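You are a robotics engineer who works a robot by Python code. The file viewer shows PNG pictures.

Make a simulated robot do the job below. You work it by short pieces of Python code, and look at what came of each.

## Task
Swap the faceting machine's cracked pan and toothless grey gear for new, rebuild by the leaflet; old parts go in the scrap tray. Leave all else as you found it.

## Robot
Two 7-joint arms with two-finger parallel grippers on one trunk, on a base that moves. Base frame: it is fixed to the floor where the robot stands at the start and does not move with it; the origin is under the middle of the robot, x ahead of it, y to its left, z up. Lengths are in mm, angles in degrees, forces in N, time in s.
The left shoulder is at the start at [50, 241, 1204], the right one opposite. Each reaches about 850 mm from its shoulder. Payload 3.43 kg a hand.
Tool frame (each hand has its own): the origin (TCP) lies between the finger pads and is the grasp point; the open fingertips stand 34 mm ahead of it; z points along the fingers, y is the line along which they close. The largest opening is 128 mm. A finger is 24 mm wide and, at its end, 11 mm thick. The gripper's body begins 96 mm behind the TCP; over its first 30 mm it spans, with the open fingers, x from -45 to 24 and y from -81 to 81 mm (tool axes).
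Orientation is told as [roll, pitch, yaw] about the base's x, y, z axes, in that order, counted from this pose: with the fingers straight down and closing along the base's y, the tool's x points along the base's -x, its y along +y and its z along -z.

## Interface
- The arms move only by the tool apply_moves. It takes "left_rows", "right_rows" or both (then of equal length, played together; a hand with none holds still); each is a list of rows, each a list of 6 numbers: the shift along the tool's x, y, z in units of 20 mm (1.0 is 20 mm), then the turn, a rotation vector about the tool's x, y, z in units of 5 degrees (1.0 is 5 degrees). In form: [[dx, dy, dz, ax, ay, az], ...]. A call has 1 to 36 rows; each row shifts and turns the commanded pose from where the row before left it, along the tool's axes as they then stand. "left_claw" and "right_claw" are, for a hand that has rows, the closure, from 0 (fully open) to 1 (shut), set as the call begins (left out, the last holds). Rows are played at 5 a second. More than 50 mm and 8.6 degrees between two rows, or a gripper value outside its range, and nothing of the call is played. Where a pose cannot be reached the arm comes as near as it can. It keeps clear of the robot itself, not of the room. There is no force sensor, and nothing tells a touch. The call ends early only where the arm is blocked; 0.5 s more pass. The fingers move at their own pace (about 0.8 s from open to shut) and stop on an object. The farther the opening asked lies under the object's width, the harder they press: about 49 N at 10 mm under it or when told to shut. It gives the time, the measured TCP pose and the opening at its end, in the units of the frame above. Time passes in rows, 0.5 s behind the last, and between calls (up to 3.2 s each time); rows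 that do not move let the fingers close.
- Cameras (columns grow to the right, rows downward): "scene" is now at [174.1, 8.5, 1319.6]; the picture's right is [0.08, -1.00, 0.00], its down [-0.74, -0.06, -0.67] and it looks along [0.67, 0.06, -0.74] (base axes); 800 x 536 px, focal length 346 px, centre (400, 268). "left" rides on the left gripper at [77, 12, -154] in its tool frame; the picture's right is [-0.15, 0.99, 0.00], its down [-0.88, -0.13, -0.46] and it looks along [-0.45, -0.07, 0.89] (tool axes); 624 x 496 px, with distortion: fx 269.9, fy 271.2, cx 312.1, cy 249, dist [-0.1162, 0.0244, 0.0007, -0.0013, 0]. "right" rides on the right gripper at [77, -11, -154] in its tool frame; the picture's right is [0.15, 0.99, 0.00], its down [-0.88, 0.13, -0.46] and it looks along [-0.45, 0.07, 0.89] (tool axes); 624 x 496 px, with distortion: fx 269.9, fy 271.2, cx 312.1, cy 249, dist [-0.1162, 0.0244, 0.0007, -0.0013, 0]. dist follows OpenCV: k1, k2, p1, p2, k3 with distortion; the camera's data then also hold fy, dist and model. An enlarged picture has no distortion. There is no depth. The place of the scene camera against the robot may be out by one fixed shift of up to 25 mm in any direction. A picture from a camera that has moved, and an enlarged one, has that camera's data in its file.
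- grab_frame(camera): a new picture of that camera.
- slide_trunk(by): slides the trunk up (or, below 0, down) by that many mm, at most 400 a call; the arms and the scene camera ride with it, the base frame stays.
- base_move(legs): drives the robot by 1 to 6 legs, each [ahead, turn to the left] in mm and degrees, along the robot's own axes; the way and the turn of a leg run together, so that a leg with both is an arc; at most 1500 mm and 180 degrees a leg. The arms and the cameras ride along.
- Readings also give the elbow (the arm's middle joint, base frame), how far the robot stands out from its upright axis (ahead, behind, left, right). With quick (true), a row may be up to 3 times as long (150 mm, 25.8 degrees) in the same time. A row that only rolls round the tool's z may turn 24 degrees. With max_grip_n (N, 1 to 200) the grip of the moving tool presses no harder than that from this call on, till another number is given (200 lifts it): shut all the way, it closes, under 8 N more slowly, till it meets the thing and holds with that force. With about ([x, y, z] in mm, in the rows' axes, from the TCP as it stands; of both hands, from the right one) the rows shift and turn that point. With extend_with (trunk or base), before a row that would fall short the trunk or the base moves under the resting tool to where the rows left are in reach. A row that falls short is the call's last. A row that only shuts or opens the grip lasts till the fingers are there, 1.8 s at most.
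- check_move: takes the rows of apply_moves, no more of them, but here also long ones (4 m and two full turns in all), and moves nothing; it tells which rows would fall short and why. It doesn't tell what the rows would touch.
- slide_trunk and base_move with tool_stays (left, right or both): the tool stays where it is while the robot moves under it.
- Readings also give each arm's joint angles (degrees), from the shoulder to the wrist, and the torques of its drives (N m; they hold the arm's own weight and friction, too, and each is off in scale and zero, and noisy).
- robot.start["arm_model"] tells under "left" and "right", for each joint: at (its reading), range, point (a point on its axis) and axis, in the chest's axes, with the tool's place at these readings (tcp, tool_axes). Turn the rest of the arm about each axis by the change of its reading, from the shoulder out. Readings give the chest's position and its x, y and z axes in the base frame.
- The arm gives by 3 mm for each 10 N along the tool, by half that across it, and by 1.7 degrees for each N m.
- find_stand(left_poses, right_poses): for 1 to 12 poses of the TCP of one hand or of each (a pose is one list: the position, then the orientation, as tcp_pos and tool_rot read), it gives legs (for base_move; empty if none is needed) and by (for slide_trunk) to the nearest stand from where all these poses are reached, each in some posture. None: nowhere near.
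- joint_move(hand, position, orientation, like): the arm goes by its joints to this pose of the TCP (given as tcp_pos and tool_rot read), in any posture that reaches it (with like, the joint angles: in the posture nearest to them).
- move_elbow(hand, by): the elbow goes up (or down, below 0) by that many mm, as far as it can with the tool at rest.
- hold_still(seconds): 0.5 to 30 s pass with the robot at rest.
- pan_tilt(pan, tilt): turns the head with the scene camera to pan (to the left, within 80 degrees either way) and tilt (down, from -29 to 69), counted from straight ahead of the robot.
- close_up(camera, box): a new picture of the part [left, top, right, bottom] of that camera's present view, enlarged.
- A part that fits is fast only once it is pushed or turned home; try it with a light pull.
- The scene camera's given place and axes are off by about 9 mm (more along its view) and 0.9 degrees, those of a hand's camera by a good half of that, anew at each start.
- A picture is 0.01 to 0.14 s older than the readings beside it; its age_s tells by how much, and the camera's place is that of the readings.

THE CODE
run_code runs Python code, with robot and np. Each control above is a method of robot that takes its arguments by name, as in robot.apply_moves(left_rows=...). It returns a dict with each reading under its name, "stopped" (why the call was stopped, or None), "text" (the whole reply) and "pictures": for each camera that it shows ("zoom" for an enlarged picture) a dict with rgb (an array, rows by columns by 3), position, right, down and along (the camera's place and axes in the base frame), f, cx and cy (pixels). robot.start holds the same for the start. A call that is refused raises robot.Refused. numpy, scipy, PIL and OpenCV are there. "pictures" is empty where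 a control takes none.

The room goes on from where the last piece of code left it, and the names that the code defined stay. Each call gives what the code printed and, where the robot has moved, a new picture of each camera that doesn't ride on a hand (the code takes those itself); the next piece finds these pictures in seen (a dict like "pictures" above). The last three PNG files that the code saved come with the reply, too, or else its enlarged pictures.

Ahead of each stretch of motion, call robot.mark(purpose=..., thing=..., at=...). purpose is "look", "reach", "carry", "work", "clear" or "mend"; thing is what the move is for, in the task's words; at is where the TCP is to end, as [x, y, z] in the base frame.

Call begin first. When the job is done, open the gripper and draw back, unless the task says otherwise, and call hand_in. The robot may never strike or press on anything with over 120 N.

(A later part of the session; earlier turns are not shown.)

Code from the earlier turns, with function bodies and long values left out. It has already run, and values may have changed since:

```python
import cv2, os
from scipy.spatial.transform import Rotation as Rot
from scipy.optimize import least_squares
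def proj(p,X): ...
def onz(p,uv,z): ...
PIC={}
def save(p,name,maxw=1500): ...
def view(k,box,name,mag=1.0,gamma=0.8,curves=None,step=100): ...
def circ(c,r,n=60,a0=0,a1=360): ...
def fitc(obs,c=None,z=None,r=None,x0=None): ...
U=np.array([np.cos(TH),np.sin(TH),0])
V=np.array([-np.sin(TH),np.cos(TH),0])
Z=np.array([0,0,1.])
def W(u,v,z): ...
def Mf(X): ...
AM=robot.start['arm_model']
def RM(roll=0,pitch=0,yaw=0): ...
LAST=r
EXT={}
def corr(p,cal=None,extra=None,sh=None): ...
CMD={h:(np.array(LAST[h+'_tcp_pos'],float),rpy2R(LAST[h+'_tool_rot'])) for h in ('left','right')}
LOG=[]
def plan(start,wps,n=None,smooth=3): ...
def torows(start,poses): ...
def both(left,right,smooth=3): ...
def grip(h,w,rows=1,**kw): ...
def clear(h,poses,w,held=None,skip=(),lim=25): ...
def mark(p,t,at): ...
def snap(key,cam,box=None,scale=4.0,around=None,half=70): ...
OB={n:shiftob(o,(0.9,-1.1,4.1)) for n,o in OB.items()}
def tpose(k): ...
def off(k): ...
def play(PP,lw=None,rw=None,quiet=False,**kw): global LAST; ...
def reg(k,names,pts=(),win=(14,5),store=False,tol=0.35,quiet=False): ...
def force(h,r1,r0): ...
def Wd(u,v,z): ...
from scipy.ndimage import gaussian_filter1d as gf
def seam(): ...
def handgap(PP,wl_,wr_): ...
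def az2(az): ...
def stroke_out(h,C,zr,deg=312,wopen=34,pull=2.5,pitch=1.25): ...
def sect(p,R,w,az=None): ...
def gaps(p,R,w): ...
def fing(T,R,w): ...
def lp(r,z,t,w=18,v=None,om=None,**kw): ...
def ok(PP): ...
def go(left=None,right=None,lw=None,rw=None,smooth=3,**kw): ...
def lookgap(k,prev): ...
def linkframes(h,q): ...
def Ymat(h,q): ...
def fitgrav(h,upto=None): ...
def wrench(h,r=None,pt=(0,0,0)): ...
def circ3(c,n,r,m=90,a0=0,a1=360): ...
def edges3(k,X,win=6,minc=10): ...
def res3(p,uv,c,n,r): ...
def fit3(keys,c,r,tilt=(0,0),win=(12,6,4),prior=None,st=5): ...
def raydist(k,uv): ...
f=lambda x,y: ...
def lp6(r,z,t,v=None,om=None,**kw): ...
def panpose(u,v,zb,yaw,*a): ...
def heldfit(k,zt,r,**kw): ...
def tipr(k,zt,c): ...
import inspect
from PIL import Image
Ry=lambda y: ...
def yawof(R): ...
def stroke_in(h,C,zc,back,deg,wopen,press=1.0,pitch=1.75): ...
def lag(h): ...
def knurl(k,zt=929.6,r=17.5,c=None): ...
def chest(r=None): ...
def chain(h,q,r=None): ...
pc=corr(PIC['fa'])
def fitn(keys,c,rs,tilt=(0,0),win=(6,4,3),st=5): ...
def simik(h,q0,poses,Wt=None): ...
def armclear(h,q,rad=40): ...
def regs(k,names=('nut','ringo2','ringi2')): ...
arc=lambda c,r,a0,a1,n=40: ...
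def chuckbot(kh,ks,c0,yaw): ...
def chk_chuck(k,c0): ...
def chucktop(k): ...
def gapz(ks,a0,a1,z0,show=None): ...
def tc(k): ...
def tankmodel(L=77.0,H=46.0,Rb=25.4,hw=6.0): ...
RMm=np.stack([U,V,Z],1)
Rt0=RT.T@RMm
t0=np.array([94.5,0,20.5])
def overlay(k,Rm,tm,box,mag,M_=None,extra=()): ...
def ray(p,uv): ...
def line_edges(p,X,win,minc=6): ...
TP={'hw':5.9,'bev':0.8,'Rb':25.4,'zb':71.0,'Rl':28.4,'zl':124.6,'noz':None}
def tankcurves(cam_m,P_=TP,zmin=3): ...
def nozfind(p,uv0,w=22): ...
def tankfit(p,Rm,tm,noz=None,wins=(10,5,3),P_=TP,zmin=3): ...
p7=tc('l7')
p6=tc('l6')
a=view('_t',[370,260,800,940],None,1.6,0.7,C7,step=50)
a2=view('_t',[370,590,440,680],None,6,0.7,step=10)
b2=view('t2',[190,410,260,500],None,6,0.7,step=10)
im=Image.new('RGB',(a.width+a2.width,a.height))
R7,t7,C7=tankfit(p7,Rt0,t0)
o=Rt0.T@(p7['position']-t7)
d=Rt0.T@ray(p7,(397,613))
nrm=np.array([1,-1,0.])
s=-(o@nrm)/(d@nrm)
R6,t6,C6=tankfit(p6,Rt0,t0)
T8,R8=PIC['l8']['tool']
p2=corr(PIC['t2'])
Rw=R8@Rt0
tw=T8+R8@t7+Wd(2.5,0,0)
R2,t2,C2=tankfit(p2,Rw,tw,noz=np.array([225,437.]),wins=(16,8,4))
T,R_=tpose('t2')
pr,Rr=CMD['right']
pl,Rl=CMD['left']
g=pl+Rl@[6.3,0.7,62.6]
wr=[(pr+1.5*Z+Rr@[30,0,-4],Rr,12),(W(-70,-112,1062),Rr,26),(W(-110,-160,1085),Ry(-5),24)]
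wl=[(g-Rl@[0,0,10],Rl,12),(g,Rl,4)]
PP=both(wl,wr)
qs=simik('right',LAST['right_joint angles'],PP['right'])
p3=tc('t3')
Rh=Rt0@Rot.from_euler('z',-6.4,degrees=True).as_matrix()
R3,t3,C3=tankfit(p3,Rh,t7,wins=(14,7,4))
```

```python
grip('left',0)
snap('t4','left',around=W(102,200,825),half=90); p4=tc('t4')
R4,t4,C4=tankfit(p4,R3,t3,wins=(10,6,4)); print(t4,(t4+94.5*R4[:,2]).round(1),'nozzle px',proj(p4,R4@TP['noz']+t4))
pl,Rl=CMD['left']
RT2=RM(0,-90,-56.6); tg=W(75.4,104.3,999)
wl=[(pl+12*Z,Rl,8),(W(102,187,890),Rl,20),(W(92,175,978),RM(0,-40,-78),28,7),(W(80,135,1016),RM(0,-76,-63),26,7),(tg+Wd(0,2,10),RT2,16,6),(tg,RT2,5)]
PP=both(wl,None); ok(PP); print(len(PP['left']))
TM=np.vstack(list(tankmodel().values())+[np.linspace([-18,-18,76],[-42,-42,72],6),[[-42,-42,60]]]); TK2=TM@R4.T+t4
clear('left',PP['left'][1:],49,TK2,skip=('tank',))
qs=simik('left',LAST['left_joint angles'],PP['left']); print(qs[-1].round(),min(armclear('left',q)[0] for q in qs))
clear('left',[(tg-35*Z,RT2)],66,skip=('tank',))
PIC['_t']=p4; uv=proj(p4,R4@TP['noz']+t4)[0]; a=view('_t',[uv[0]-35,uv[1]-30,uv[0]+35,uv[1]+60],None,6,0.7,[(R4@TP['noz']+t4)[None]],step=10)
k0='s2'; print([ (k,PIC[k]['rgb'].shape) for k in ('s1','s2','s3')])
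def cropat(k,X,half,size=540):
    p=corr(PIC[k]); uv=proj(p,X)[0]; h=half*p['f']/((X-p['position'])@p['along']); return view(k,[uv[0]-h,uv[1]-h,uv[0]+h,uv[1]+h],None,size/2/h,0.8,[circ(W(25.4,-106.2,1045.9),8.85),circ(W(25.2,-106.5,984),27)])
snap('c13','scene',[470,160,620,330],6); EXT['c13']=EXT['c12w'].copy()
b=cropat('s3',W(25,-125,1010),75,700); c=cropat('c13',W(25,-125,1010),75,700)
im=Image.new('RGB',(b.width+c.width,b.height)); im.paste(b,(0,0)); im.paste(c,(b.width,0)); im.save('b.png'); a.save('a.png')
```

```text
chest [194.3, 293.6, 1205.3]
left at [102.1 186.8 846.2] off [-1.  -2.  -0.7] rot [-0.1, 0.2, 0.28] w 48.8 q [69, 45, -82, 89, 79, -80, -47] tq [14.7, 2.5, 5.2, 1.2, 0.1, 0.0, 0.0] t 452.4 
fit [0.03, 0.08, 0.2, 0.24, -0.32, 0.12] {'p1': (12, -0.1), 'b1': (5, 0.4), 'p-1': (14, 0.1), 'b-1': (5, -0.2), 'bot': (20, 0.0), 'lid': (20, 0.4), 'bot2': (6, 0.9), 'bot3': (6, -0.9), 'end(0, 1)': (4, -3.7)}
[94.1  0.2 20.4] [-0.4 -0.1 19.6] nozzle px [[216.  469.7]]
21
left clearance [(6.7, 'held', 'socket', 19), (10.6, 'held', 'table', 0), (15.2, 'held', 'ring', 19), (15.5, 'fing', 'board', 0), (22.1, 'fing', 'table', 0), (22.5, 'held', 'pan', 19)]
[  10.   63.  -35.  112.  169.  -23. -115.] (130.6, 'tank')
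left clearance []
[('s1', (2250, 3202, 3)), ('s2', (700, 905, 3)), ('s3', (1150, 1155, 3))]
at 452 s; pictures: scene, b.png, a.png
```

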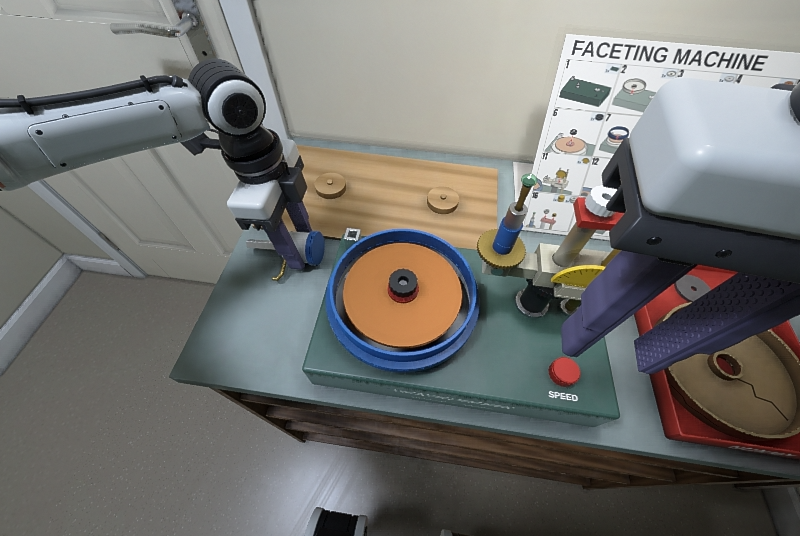

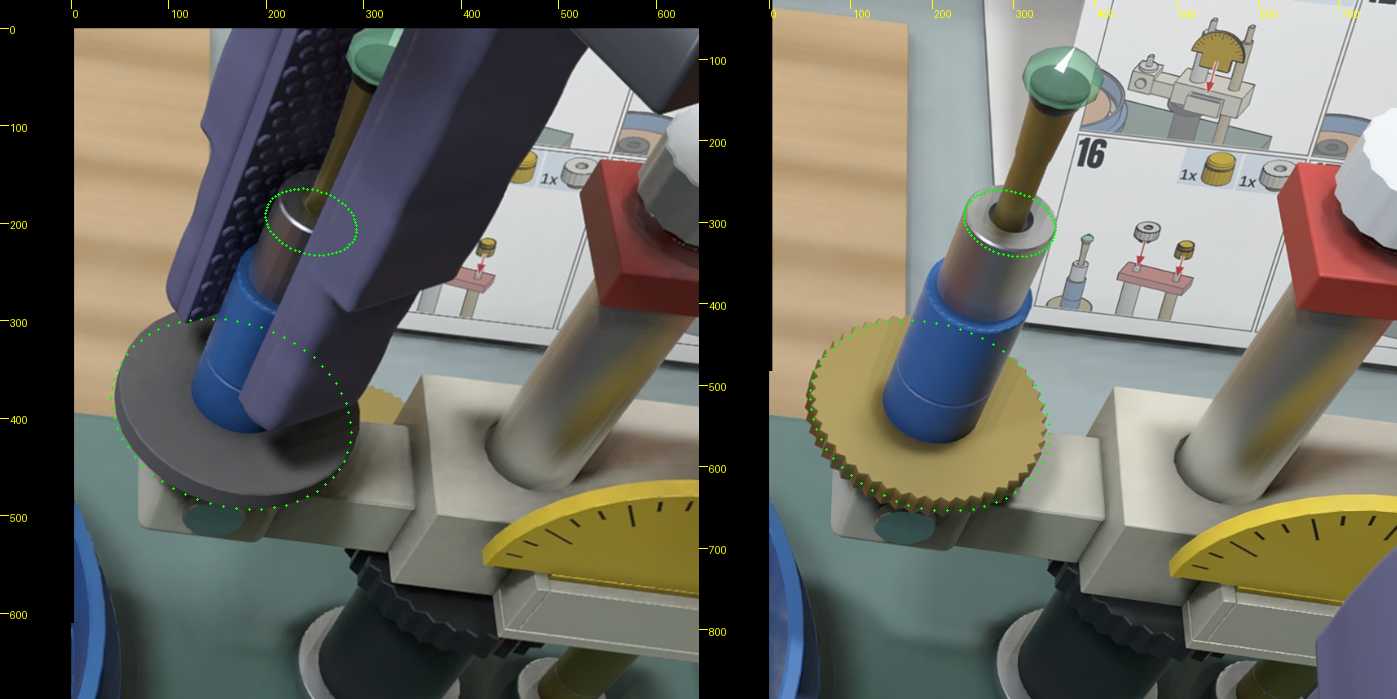

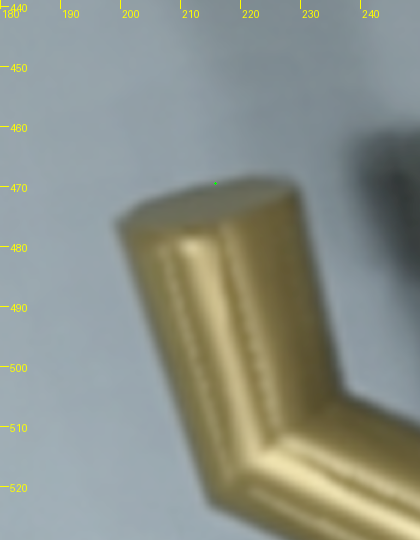

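```python
R4,t4,C4=tankfit(p4,R4,t4,noz=np.array([214.5,473.3]),wins=(5,4)); print(t4,(t4+94.5*R4[:,2]).round(1),np.degrees(Rot.from_matrix(Rt0.T@R4).as_rotvec()).round(2))
full=PP['left']+plan(PP['left'][-1],[(tg-38*Z,RT2,10)])+plan((tg-38*Z,RT2),[(tg-30*Z-RT2@[0,0,70],RT2,25)])
print(robot.check_move(left_rows=torows(CMD['left'],full))['text'])
qs=simik('left',LAST['left_joint angles'],full)
for q in qs[::2]: print(q.round(),Mf(chain('left',q)[2][3]))
print(AM['left']['range'])
for c_,r_ in LOG[:14]: print(r_['time_s'],Mf(c_['left'][0]),np.round(r_['left_joint angles']).tolist(),Mf(np.array(r_['left_elbow'])))
```

```text
fit [-0.29, -0.05, 0.75, -0.14, -0.07, -1.05] {'p1': (13, -0.2), 'b1': (5, 0.8), 'p-1': (14, 0.2), 'b-1': (5, -0.6), 'bot': (20, 0.2), 'lid': (20, 0.2), 'bot2': (6, -0.1), 'bot3': (6, 0.1)}
[93.8  0.1 21.1] [-0.7 -0.1 20.1] [-0.5 -0.4 -7.1]
every row is in reach
[ 70.  45. -82.  89.  79. -80. -47.] [-126.9  396.3 1126.9]
[ 71.  46. -81.  90.  80. -82. -47.] [-126.6  398.8 1134.9]
[ 72.  50. -78.  93.  86. -82. -47.] [-139.1  413.8 1144. ]
[ 70.  56. -72.  96.  96. -76. -49.] [-167.9  437.8 1146.3]
[ 66.  63. -67.  98. 106. -68. -51.] [-197.9  456.8 1146.9]
[ 59.  68. -63. 102. 117. -57. -56.] [-229.3  471.6 1145.4]
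[ 49.  73. -59. 107. 129. -43. -65.] [-257.5  481.1 1143. ]
[ 36.  74. -53. 111. 147. -30. -82.] [-277.4  484.1 1133.2]
[  19.   69.  -41.  113.  165.  -23. -105.] [-292.4  475.4 1095.7]
[  10.   63.  -35.  113.  169.  -22. -114.] [-302.7  461.8 1061.7]
[  10.   63.  -35.  112.  169.  -23. -115.] [-302.8  460.1 1058.5]
[   9.   62.  -35.  111.  169.  -24. -116.] [-303.7  457.1 1052.9]
[   8.   59.  -35.  108.  168.  -25. -118.] [-305.3  450.9 1042. ]
[   8.   58.  -35.  107.  168.  -26. -119.] [-306.   447.6 1036.7]
[   3.   61.  -31.  108.  170.  -29. -121.] [-321.5  456.9 1048.8]
[  -8.   66.  -22.  109.  176.  -34. -125.] [-345.   470.5 1072.7]
[[-66.0, 170.0], [-23.0, 147.0], [-147.0, 147.0], [2.0, 144.0], [-164.0, 164.0], [-115.0, 115.0], [-172.0, 172.0]]
18.7 [ 43.7 170.6 962. ] [-5.0, 21.0, 18.0, 102.0, 110.0, -75.0, -77.0] [-353.7  308.5  919.2]
20.5 [ 77.1 106.6 963.9] [0.0, 17.0, 9.0, 102.0, 102.0, -68.0, -74.0] [-325.   283.8  906.9]
21.8 [ 77.1 106.6 963.9] [0.0, 17.0, 9.0, 102.0, 102.0, -69.0, -75.0] [-321.9  283.2  907.8]
23.1 [ 77.1 106.6 973.9] [1.0, 18.0, 9.0, 103.0, 102.0, -68.0, -73.0] [-321.2  288.5  907.7]
24.4 [  77.1  106.6 1005.9] [2.0, 19.0, 9.0, 108.0, 101.0, -68.0, -66.0] [-313.9  297.8  914.2]
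28.6 [ 99.9 187.4 845. ] [46.0, 37.0, -46.0, 89.0, 59.0, -99.0, -54.0] [-150.5  363.9 1032.9]
29.0 [ 99.9 187.4 843.8] [46.0, 37.0, -46.0, 89.0, 59.0, -99.0, -54.0] [-150.5  363.9 1032.9]
30.0 [ 99.9 187.4 843.8] [46.0, 37.0, -46.0, 89.0, 59.0, -98.0, -54.0] [-149.3  364.2 1034.8]
33.1 [  19.9  200.4 1010. ] [77.0, 54.0, -66.0, 114.0, 88.0, -106.0, 7.0] [-154.6  432.9 1166. ]
35.2 [  19.9  200.4 1010. ] [77.0, 54.0, -66.0, 114.0, 88.0, -106.0, 7.0] [-154.6  432.9 1166. ]
35.9 [  19.9  200.4 1010. ] [77.0, 54.0, -66.0, 114.0, 88.0, -106.0, 7.0] [-154.6  432.9 1166. ]
37.0 [  19.9  200.4 1010. ] [77.0, 54.0, -66.0, 114.0, 88.0, -106.0, 7.0] [-154.6  432.9 1166. ]
40.4 [ 25.5 -30.6 987.7] [46.0, 46.0, -55.0, 109.0, 106.0, -53.0, -50.0] [-175.3  401.7 1053.9]
41.9 [ 26.7 -69.1 967.4] [48.0, 40.0, -60.0, 107.0, 101.0, -49.0, -47.0] [-155.6  379.9 1044.7]
at 452 s; pictures: scene
```

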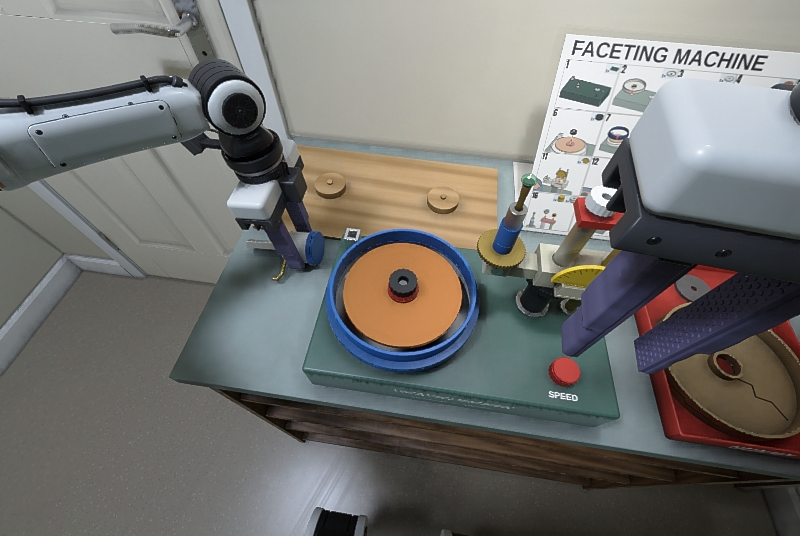

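```python
RT2=RM(0,-90,-56.0); tg=W(75.2,104.5,999)
wl=[(pl+12*Z,Rl,8),(W(102,187,890),Rl,20),(W(92,175,978),RM(0,-40,-78),28,6.5),(W(80,135,1016),RM(0,-76,-63),26,6),(tg+Wd(0,2,10),RT2,16,5),(tg,RT2,5)]
mark('carry','drip tank',tg)
go(wl)
snap('t5','left',around=W(80,86,935),half=105); snap('t5s','scene',[300,150,420,280],6); snap('t5w','scene',[320,200,555,385],4)
EXT['t5w']=EXT['sn'].copy(); reg('t5w',['nut','ringo2','ringi2'],win=(6,3),tol=0.5); EXT['t5s']=EXT['t5w'].copy()
save(PIC['t5'],'a.png'); save(PIC['t5s'],'b.png')
```

```text
chest [194.3, 293.6, 1205.8]
left at [ 75.5 103.2 999. ] off [ 0.3 -1.3  0. ] rot [-0.05, 0.3, 0.0] w 48.8 q [3, 56, -24, 113, 148, -24, -97] tq [8.5, 7.0, 4.5, 4.1, 0.5, -0.2, 0.0] t 457.5 
t5w ext [-0.37, 0.13, -0.36, 0.01, -0.02, 0.0] {'nut': (67, 0.74), 'ringo2': (72, 0.45), 'ringi2': (70, 0.88)}
at 457 s; pictures: scene, a.png, b.png
```

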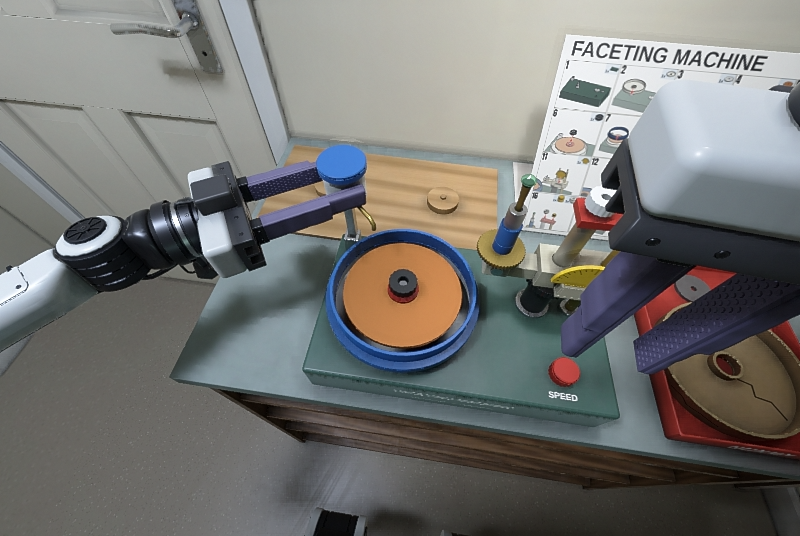

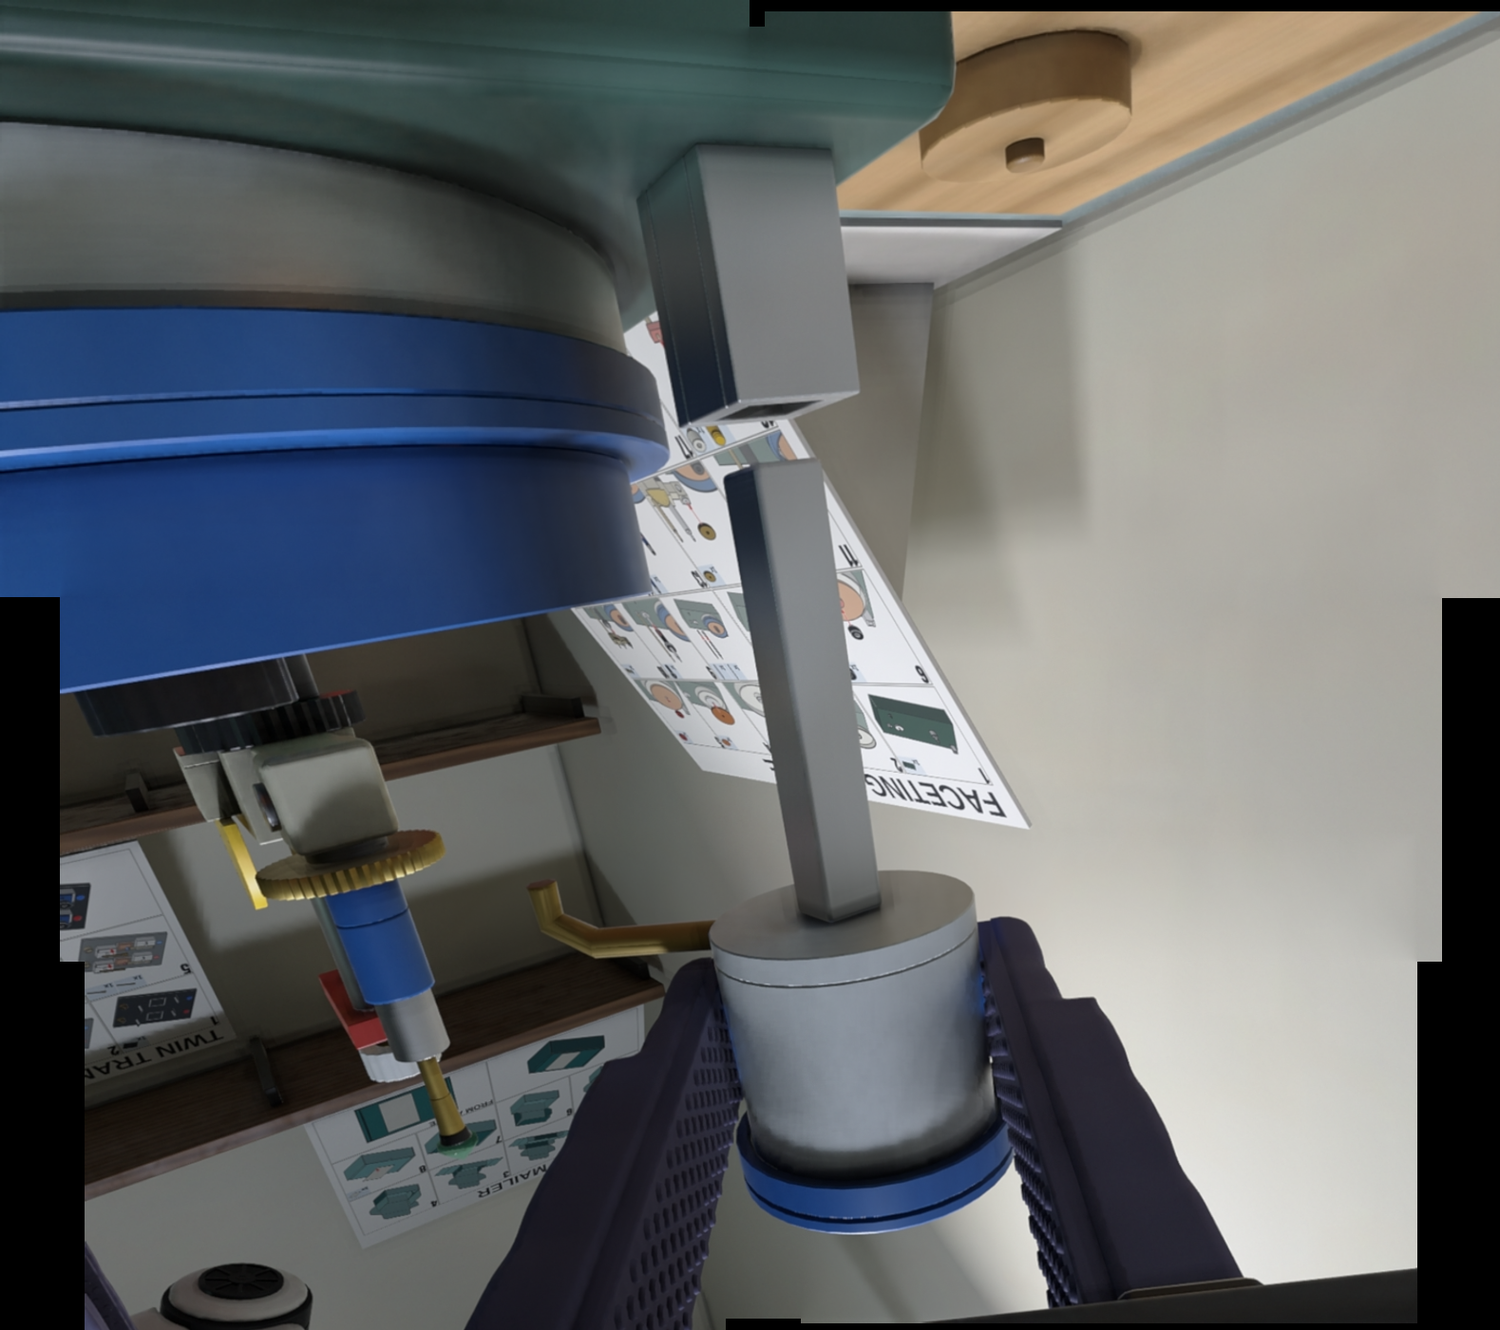

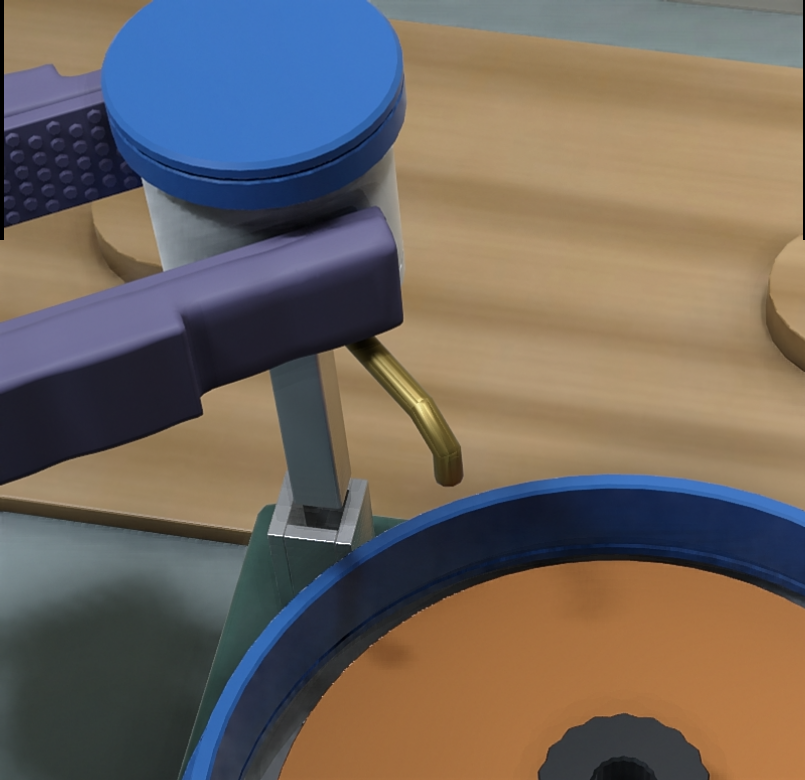

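```python
print(PIC['t5']['rgb'].shape,PIC['t5s']['rgb'].shape)
def sq(c,h,z,n=6): 
    K=[(-h,-h),(-h,h),(h,h),(h,-h),(-h,-h)]
    return np.vstack([np.linspace(W(c[0]+a[0],c[1]+a[1],z),W(c[0]+b[0],c[1]+b[1],z),n) for a,b in zip(K[:-1],K[1:])])
cur=[sq((86,86),10.5,897.5),sq((86,86),6.5,897.5),sq((86,86),6,905),sq((86,86),10.5,870)]
uv=proj(corr(PIC['t5']),W(86,86,900))[0]; print(uv)
view('t5',[uv[0]-125,uv[1]-80,uv[0]+125,uv[1]+110],'a.png',5,0.6,cur,step=20)
view('t5s',[250,440,400,570],'b.png',8,0.6,cur,step=10)
```

```text
(1401, 1579, 3) (780, 805, 3)
[795.4 451.6]
at 457 s; pictures: a.png, b.png
```

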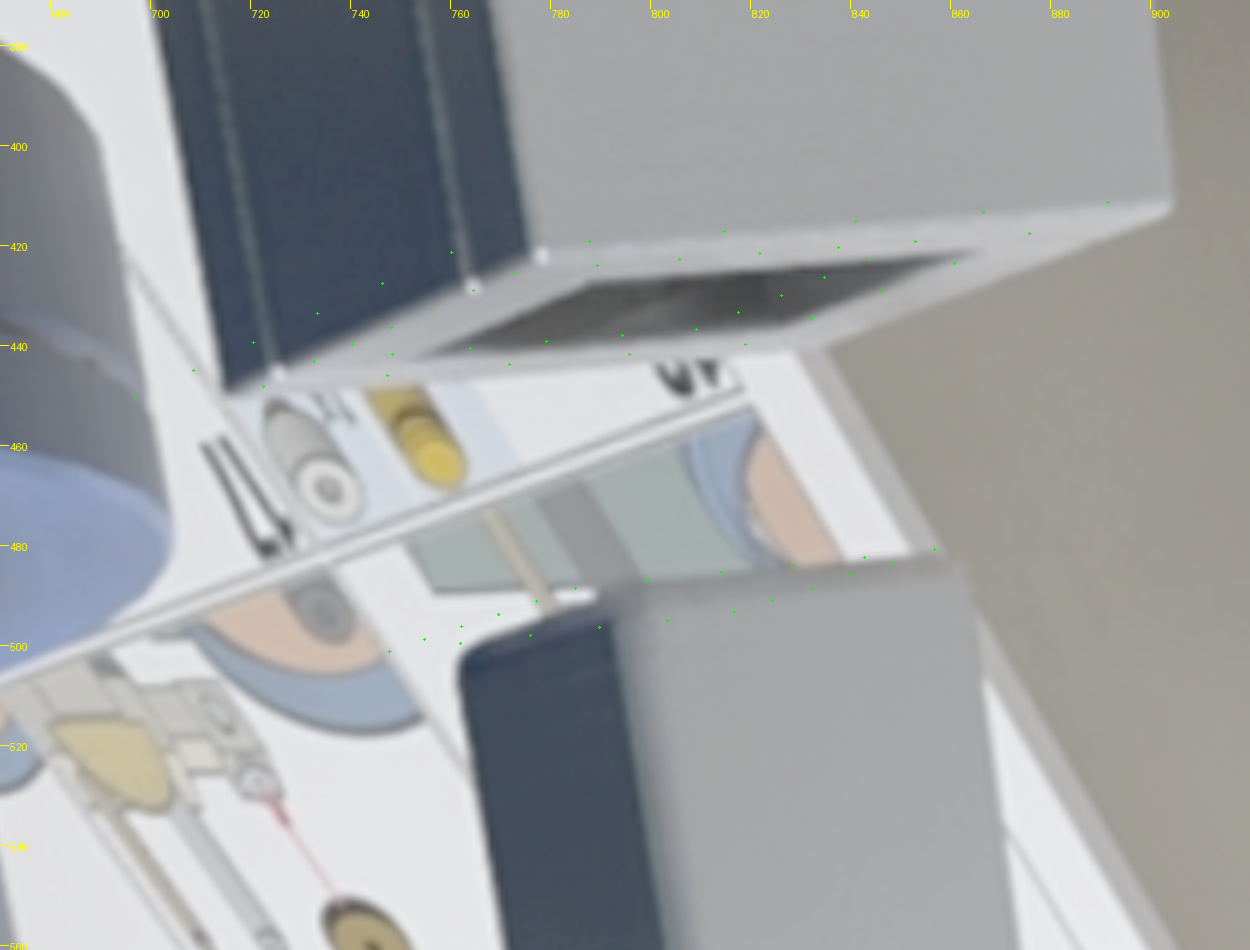

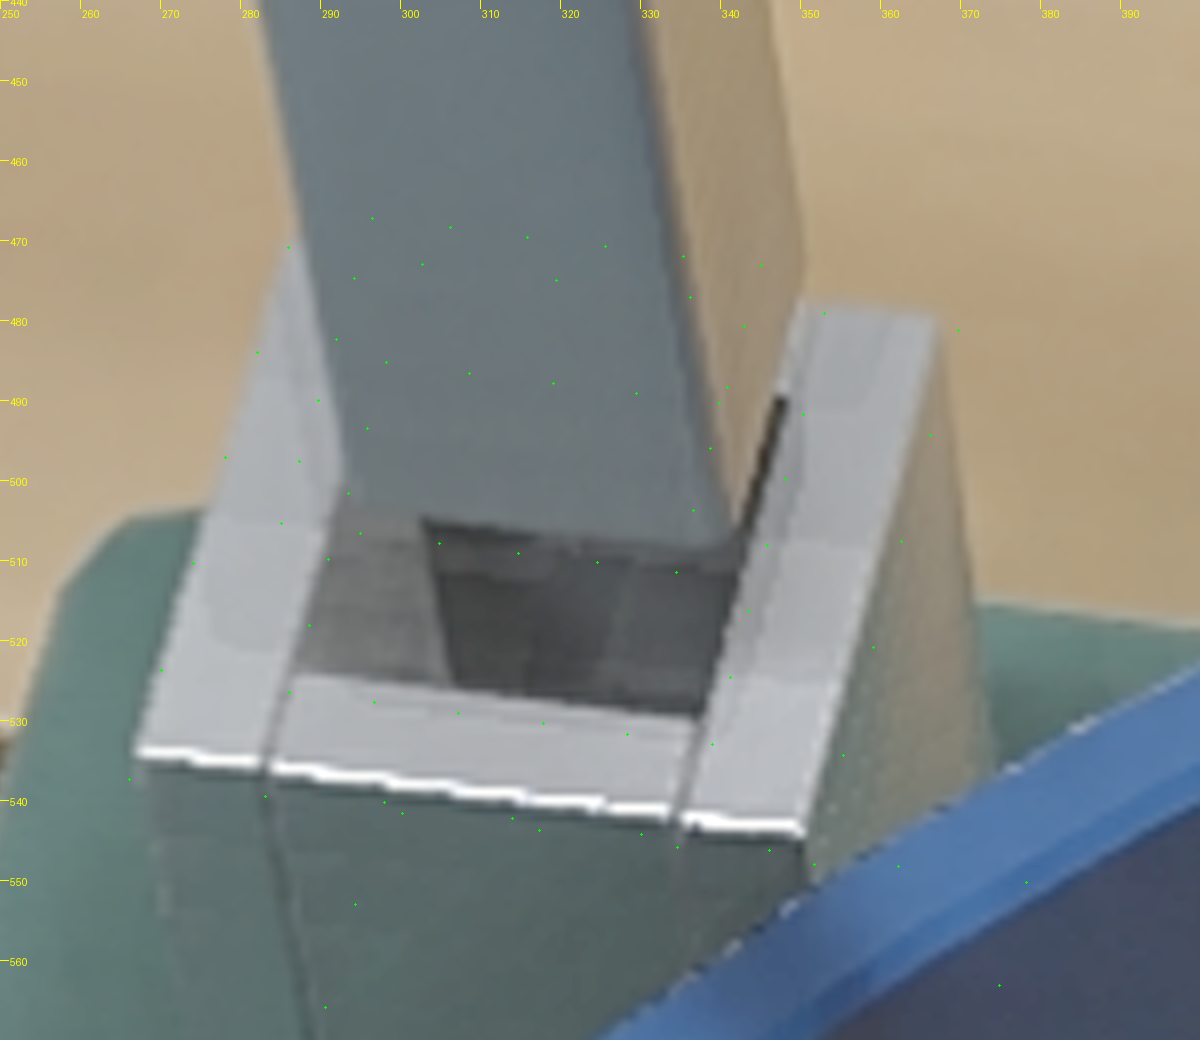

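```python
def sockpost(kh,ks,SH,SS,x0,quiet=False):
    def cams(y): return corr(PIC[kh],extra=np.r_[y[:6]]),corr(PIC[ks],extra=EXT[ks]+np.r_[y[6:9],0,0,0])
    def rs_(y):
        ch,cs=cams(y); ho,hi=y[9:11]; r=[]
        for c,S in ((ch,SH),(cs,SS)):
            for (kind,a,b),uv in S.items():
                h=ho if kind=='o' else hi; r+=list(proj(c,W(86+a*h,86+b*h,897.5))[0]-uv)
        return np.r_[r,y[:9]/np.array([1.5,1.5,1.5,.1,.1,.1,1,1,1])]
    s=least_squares(rs_,np.r_[np.zeros(9),10.3,6.4]); print('socket',s.x.round(2).tolist(),np.abs(s.fun).max().round(1)); EXT[kh]=s.x[:6]; EXT[ks]=EXT[ks]+np.r_[s.x[6:9],0,0,0]
SH={('o',-1,-1):(714.4,449.8),('o',-1,1):(776.5,421.5),('o',1,1):(905.2,412),('o',1,-1):(837,440.6),('i',-1,-1):(754,442.6),('i',-1,1):(788.4,427.6),('i',1,1):(868,421),('i',1,-1):(828,436.2)}
SS={('o',-1,1):(266.9,534),('o',-1,-1):(350.8,544),('o',1,-1):(367.3,479.5),('i',-1,1):(286.5,524.3),('i',-1,-1):(337.3,529.8)}
EXT['t5s']=EXT['t5w'].copy(); sockpost('t5','t5s',SH,SS,None); off('t5')
def tank2(kh,ks,c0,noz=None,wins=(9,5,3),zmin=3):
    ch,cs=corr(PIC[kh]),corr(PIC[ks]); x=np.r_[c0,0,0,0.]
    pose=lambda x:(RMm@Rot.from_rotvec(np.radians(x[3:])).as_matrix(),W(*x[:3]))
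    for w in wins:
        R_,t_=pose(x); Ch=tankcurves(R_.T@(ch['position']-t_),TP,zmin); cm=R_.T@(cs['position']-t_); Cs=tankcurves(cm,TP,zmin)
        Cs={n:(X[X[:,2]<42] if n[0]=='p' else X) for n,X in Cs.items() if n[0]=='p' or (n=='end(-1, 0)' and zmin<5)}
        if zmin>=5: Ch={n:X for n,X in Ch.items() if not n.startswith('end')}
        t=np.radians(np.arange(0,360,12)); Cs['lid']=np.stack([28.4*np.cos(t),28.4*np.sin(t),124.6+0*t],1)
        Cs['corner']=np.array([[-5.7,-5.7,z] for z in np.linspace(zmin,40,10)]); Ch['corner']=np.array([[-5.7,5.7,z] for z in np.linspace(zmin,30,8)])
        E=[(c,n,X,line_edges(c,X@R_.T+t_,w if c is ch else w*0.6)) for c,C in ((ch,Ch),(cs,Cs)) for n,X in C.items() if len(X)>1]
        def res(y):
            R_,t_=pose(y); r=[((proj(c,X[i]@R_.T+t_)-e)*N).sum(1)*(0.4 if n=='corner' else 1) for c,n,X,(i,e,N) in E if len(i)]
            if noz is not None:
                for c,uv in zip((ch,cs),noz): r.append(1.5*(proj(c,R_@TP['noz']+t_)[0]-uv))
            return np.concatenate(r+[y[3:]/3])
        s=least_squares(res,x,loss='soft_l1',f_scale=0.8); x=s.x
    R_,t_=pose(x); print('post end',x[:3].round(2),'rot about u,v,z',x[3:].round(2),{('h' if c is ch else 's')+n:(len(i),round(float(np.median(((proj(c,X[i]@R_.T+t_)-e)*N).sum(1))),1)) for c,n,X,(i,e,N) in E if len(i)})
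    return x,[X@R_.T+t_ for X in Ch.values()]+[(R_@TP['noz']+t_)[None]],[X@R_.T+t_ for X in Cs.values()]+[(R_@TP['noz']+t_)[None]]
x,Ch,Cs=tank2('t5','t5s',[86,85.8,905])
a=view('t5',[520,380,1080,1320],None,1.3,0.7,Ch,step=50); b=view('t5s',[90,0,490,570],None,2.0,0.7,Cs,step=50)
im=Image.new('RGB',(a.width+b.width,a.height)); im.paste(a,(0,0)); im.paste(b,(a.width,0)); im.save('a.png')
```

```text
Traceback (most recent call last):
  File "code192", line 9, in sockpost
    s=least_squares(rs_,np.r_[np.zeros(9),10.3,6.4]); print('socket',s.x.round(2).tolist(),np.abs(s.fun).max().round(1)); EXT[kh]=s.x[:6]; EXT[ks]=EXT[ks]+np.r_[s.x[6:9],0,0,0]
  File "code192", line 4, in rs_
    ch,cs=cams(y); ho,hi=y[9:11]; r=[]
          ~~~~^^^
  File "code192", line 2, in cams
    def cams(y): return corr(PIC[kh],extra=np.r_[y[:6]]),corr(PIC[ks],extra=EXT[ks]+np.r_[y[6:9],0,0,0])
                                                         ~~~~^^^^^^^^^^^^^^^^^^^^^^^^^^^^^^^^^^^^^^^^^^^
  File "code21", line 17, in corr
    if p['cam']=='scene': pos=pos+Rot.from_euler('z',p.get('hd',-7.4),degrees=True).apply(SH if sh is None else sh)
                                  ~~~~~~~~~~~~~~~~~~~~~~~~~~~~~~~~~~~~~~~~~~~~~~~~~~~~~~~^^^^^^^^^^^^^^^^^^^^^^^^^^
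IndexError: tuple index out of range
at 457 s; pictures: none, as the robot has not moved
```

```python
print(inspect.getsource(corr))
SKH=SH; SKS=SS
raw=PIC['fa']; SH=np.zeros(3); z0=corr(raw)['position']
SH=Rot.from_euler('z',raw['hd'],degrees=True).inv().apply(pc['position']-z0); print(SH,corr(raw)['position']-pc['position'],pc['key'])
import types
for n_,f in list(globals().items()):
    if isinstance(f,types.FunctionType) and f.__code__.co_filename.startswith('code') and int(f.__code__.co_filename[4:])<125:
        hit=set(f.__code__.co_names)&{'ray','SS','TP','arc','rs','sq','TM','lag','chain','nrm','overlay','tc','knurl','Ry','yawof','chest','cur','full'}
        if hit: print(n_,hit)
```

```text
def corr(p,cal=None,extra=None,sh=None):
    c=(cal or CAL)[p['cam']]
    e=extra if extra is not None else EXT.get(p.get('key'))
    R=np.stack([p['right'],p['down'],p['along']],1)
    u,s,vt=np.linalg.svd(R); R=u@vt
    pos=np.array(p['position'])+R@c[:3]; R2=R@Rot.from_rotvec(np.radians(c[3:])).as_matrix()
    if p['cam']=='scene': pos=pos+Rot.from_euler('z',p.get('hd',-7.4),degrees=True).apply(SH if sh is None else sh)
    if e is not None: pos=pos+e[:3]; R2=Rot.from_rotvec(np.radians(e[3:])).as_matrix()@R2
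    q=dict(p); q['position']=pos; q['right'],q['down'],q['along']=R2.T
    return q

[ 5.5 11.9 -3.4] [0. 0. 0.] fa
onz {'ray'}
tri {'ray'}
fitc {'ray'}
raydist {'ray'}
at 457 s; pictures: none, as the robot has not moved
```

```python
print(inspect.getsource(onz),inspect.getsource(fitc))
EXT['t5s']=EXT['t5w'].copy(); sockpost('t5','t5s',SKH,SKS,None); off('t5')
def tank2(kh,ks,c0,noz=None,wins=(9,5,3),zmin=3):
    ch,cs=corr(PIC[kh]),corr(PIC[ks]); x=np.r_[c0,0,0,0.]
    pose=lambda x:(RMm@Rot.from_rotvec(np.radians(x[3:])).as_matrix(),W(*x[:3]))
    for w in wins:
        R_,t_=pose(x); Ch=tankcurves(R_.T@(ch['position']-t_),TP,zmin); cm=R_.T@(cs['position']-t_); Cs=tankcurves(cm,TP,zmin)
        Cs={n:(X[X[:,2]<42] if n[0]=='p' else X) for n,X in Cs.items() if n[0]=='p' or (n=='end(-1, 0)' and zmin<5)}
        if zmin>=5: Ch={n:X for n,X in Ch.items() if not n.startswith('end')}
        t=np.radians(np.arange(0,360,12)); Cs['lid']=np.stack([28.4*np.cos(t),28.4*np.sin(t),124.6+0*t],1)
        Cs['corner']=np.array([[-5.7,-5.7,z] for z in np.linspace(zmin,40,10)]); Ch['corner']=np.array([[-5.7,5.7,z] for z in np.linspace(zmin,30,8)])
        E=[(c,n,X,line_edges(c,X@R_.T+t_,w if c is ch else w*0.6)) for c,C in ((ch,Ch),(cs,Cs)) for n,X in C.items() if len(X)>1]
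        def res(y):
            R_,t_=pose(y); r=[((proj(c,X[i]@R_.T+t_)-e)*N).sum(1)*(0.4 if n=='corner' else 1) for c,n,X,(i,e,N) in E if len(i)]
            if noz is not None:
                for c,uv in zip((ch,cs),noz): r.append(1.5*(proj(c,R_@TP['noz']+t_)[0]-uv))
            return np.concatenate(r+[y[3:]/3])
        s=least_squares(res,x,loss='soft_l1',f_scale=0.8); x=s.x
    R_,t_=pose(x); print('post end',x[:3].round(2).tolist(),'rot about u,v,z',x[3:].round(2).tolist(),{('h' if c is ch else 's')+n:(len(i),round(float(np.median(((proj(c,X[i]@R_.T+t_)-e)*N).sum(1))),1)) for c,n,X,(i,e,N) in E if len(i)})
    return x,[X@R_.T+t_ for X in Ch.values()]+[(R_@TP['noz']+t_)[None]],[X@R_.T+t_ for X in Cs.values()]+[(R_@TP['noz']+t_)[None]]
x,Ch,Cs=tank2('t5','t5s',[86,85.8,905])
a=view('t5',[520,380,1080,1320],None,1.3,0.7,Ch,step=50); b=view('t5s',[90,0,490,570],None,2.0,0.7,Cs,step=50)
im=Image.new('RGB',(a.width+b.width,a.height)); im.paste(a,(0,0)); im.paste(b,(a.width,0)); im.save('a.png')
```

```text
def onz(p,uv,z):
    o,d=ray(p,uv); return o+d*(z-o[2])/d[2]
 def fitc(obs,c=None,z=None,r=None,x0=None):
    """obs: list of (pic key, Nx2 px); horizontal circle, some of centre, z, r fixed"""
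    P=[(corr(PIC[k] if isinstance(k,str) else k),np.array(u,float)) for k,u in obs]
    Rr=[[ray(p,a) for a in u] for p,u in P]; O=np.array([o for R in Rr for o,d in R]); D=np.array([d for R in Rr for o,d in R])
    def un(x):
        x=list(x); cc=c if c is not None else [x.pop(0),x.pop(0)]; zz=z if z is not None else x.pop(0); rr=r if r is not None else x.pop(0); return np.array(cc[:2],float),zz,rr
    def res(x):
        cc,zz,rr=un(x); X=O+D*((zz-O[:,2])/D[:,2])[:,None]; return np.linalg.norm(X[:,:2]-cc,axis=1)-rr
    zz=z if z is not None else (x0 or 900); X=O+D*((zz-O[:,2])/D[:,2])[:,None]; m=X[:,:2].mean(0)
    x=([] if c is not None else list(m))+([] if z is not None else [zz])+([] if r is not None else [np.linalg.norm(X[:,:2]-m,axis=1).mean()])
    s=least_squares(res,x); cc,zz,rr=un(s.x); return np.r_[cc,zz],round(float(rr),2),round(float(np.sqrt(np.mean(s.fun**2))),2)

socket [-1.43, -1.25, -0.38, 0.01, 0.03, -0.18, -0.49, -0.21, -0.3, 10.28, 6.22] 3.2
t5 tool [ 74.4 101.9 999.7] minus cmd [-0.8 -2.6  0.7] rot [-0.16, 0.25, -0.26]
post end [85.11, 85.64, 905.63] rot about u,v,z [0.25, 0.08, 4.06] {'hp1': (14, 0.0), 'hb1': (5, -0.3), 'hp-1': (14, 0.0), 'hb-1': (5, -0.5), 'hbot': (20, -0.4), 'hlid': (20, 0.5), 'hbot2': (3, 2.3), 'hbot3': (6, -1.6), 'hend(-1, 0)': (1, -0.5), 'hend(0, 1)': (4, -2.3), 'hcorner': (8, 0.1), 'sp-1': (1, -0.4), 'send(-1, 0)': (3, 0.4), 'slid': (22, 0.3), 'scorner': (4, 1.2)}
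at 457 s; pictures: a.png
```

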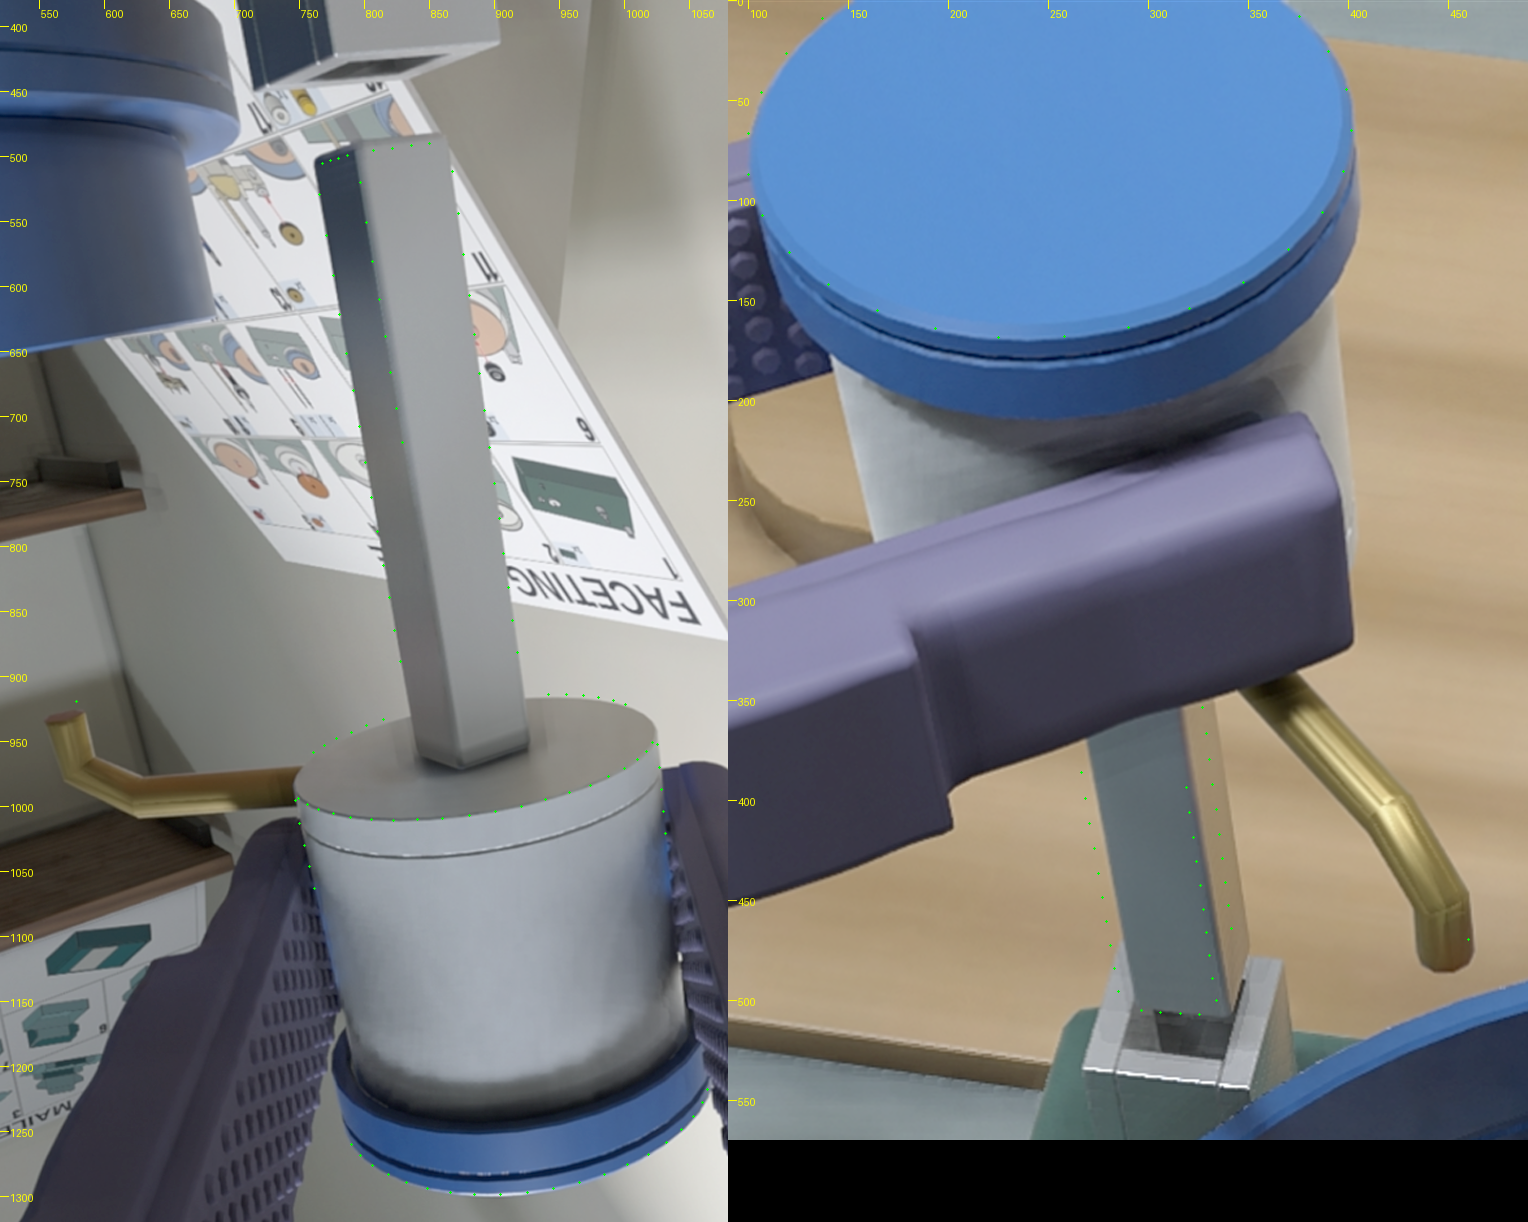

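```python
def ray(p,uv):
    d=p['along']+(uv[0]-p['cx'])/p['f']*p['right']+(uv[1]-p['cy'])/p['f']*p['down']; return p['position'],d/np.linalg.norm(d)
x,Ch,Cs=tank2('t5','t5s',[85,84.3,905.3],noz=[np.array([571,932.]),np.array([449,475.])],wins=(14,8,5,4))
a=view('t5',[520,380,1080,1320],None,1.3,0.7,Ch,step=50); b=view('t5s',[90,0,490,570],None,2.0,0.7,Cs,step=50)
im=Image.new('RGB',(a.width+b.width,a.height)); im.paste(a,(0,0)); im.paste(b,(a.width,0)); im.save('a.png')
```

```text
post end [85.98, 84.13, 906.11] rot about u,v,z [-0.38, -0.28, 0.48] {'hp1': (14, -0.6), 'hb1': (5, 0.1), 'hp-1': (14, 0.3), 'hb-1': (5, -1.2), 'hbot': (20, -0.9), 'hlid': (20, 0.7), 'hbot2': (4, 0.1), 'hbot3': (6, 0.6), 'hend(-1, 0)': (1, 0.2), 'hcorner': (8, 3.3), 'sp1': (10, -0.3), 'sp-1': (10, 0.8), 'slid': (20, 1.4), 'scorner': (10, 0.8)}
at 457 s; pictures: a.png
```

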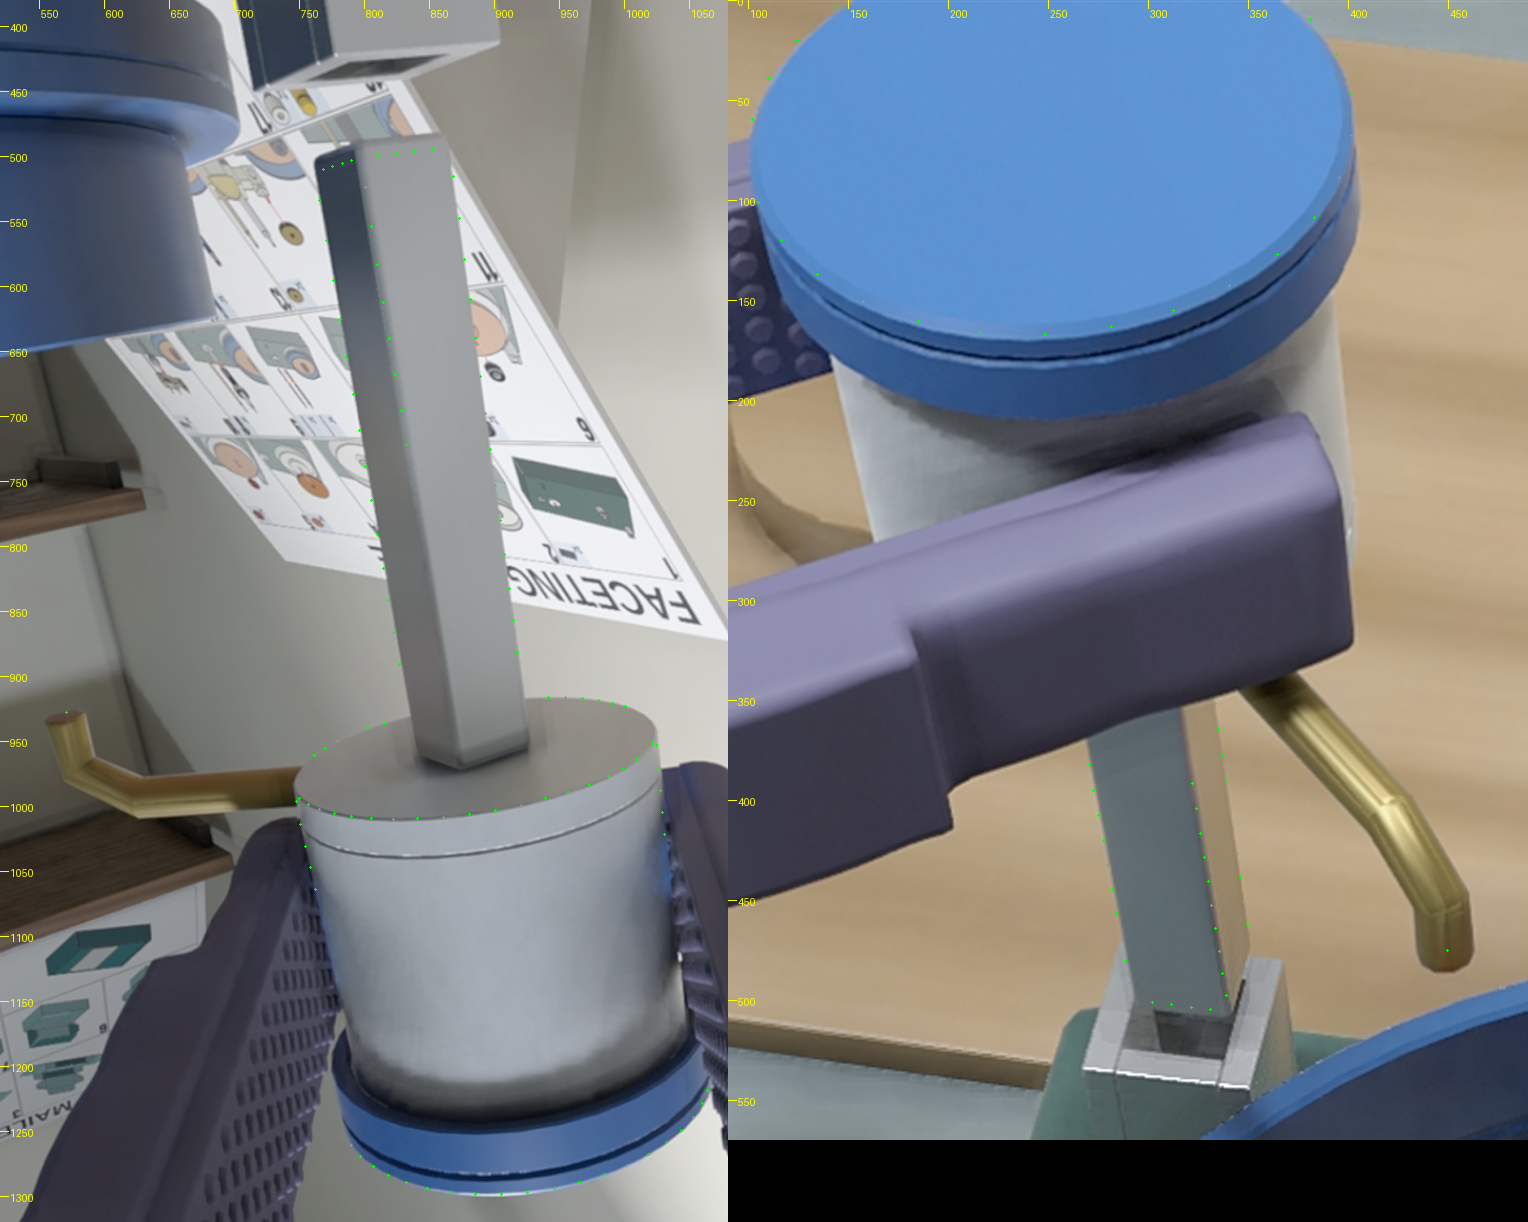

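```python
r0=LAST
p,R=CMD['left']; E_=p+R@t4; dR=Rot.from_rotvec(np.radians(Wd(0.3,0.2,-0.3))).as_matrix()
R1=dR@R; p1=E_+Wd(0,1.85,-5.6)-R1@t4
go([(p1,R1,2.5)],smooth=2)
def chk_tank(k,c0,zmin=3):
    snap(k,'left',around=W(80,86,935),half=105); snap(k+'s','scene',[300,150,420,280],6); EXT[k+'s']=EXT['t5s'].copy(); EXT[k]=EXT['t5'].copy()
    uv=proj(corr(PIC[k]),W(86,86,899))[0]; cur=[sq((86,86),10.28,897.5),sq((86,86),6.25,897.5)]
    a=view(k,[uv[0]-115,uv[1]-70,uv[0]+115,uv[1]+100],None,4,0.6,cur,step=20); b=view(k+'s',[255,445,385,560],None,6,0.6,cur,step=10)
    im=Image.new('RGB',(a.width+b.width,max(a.height,b.height))); im.paste(a,(0,0)); im.paste(b,(a.width,0)); im.save('a.png'); print('origin',uv-[115,70])
chk_tank('t6',None); print(force('left',LAST,r0))
```

```text
left at [ 76.2 104.3 993.4] off [ 0.5 -1.6 -0.1] rot [-0.4, 0.19, 0.2] w 48.8 q [1, 54, -21, 112, 142, -26, -93] tq [7.8, 6.6, 4.7, 4.2, 0.5, -0.2, -0.1] t 458.4 
origin [675.5 419.2]
[0.4 0.2 0.3]
at 458 s; pictures: scene, a.png
```

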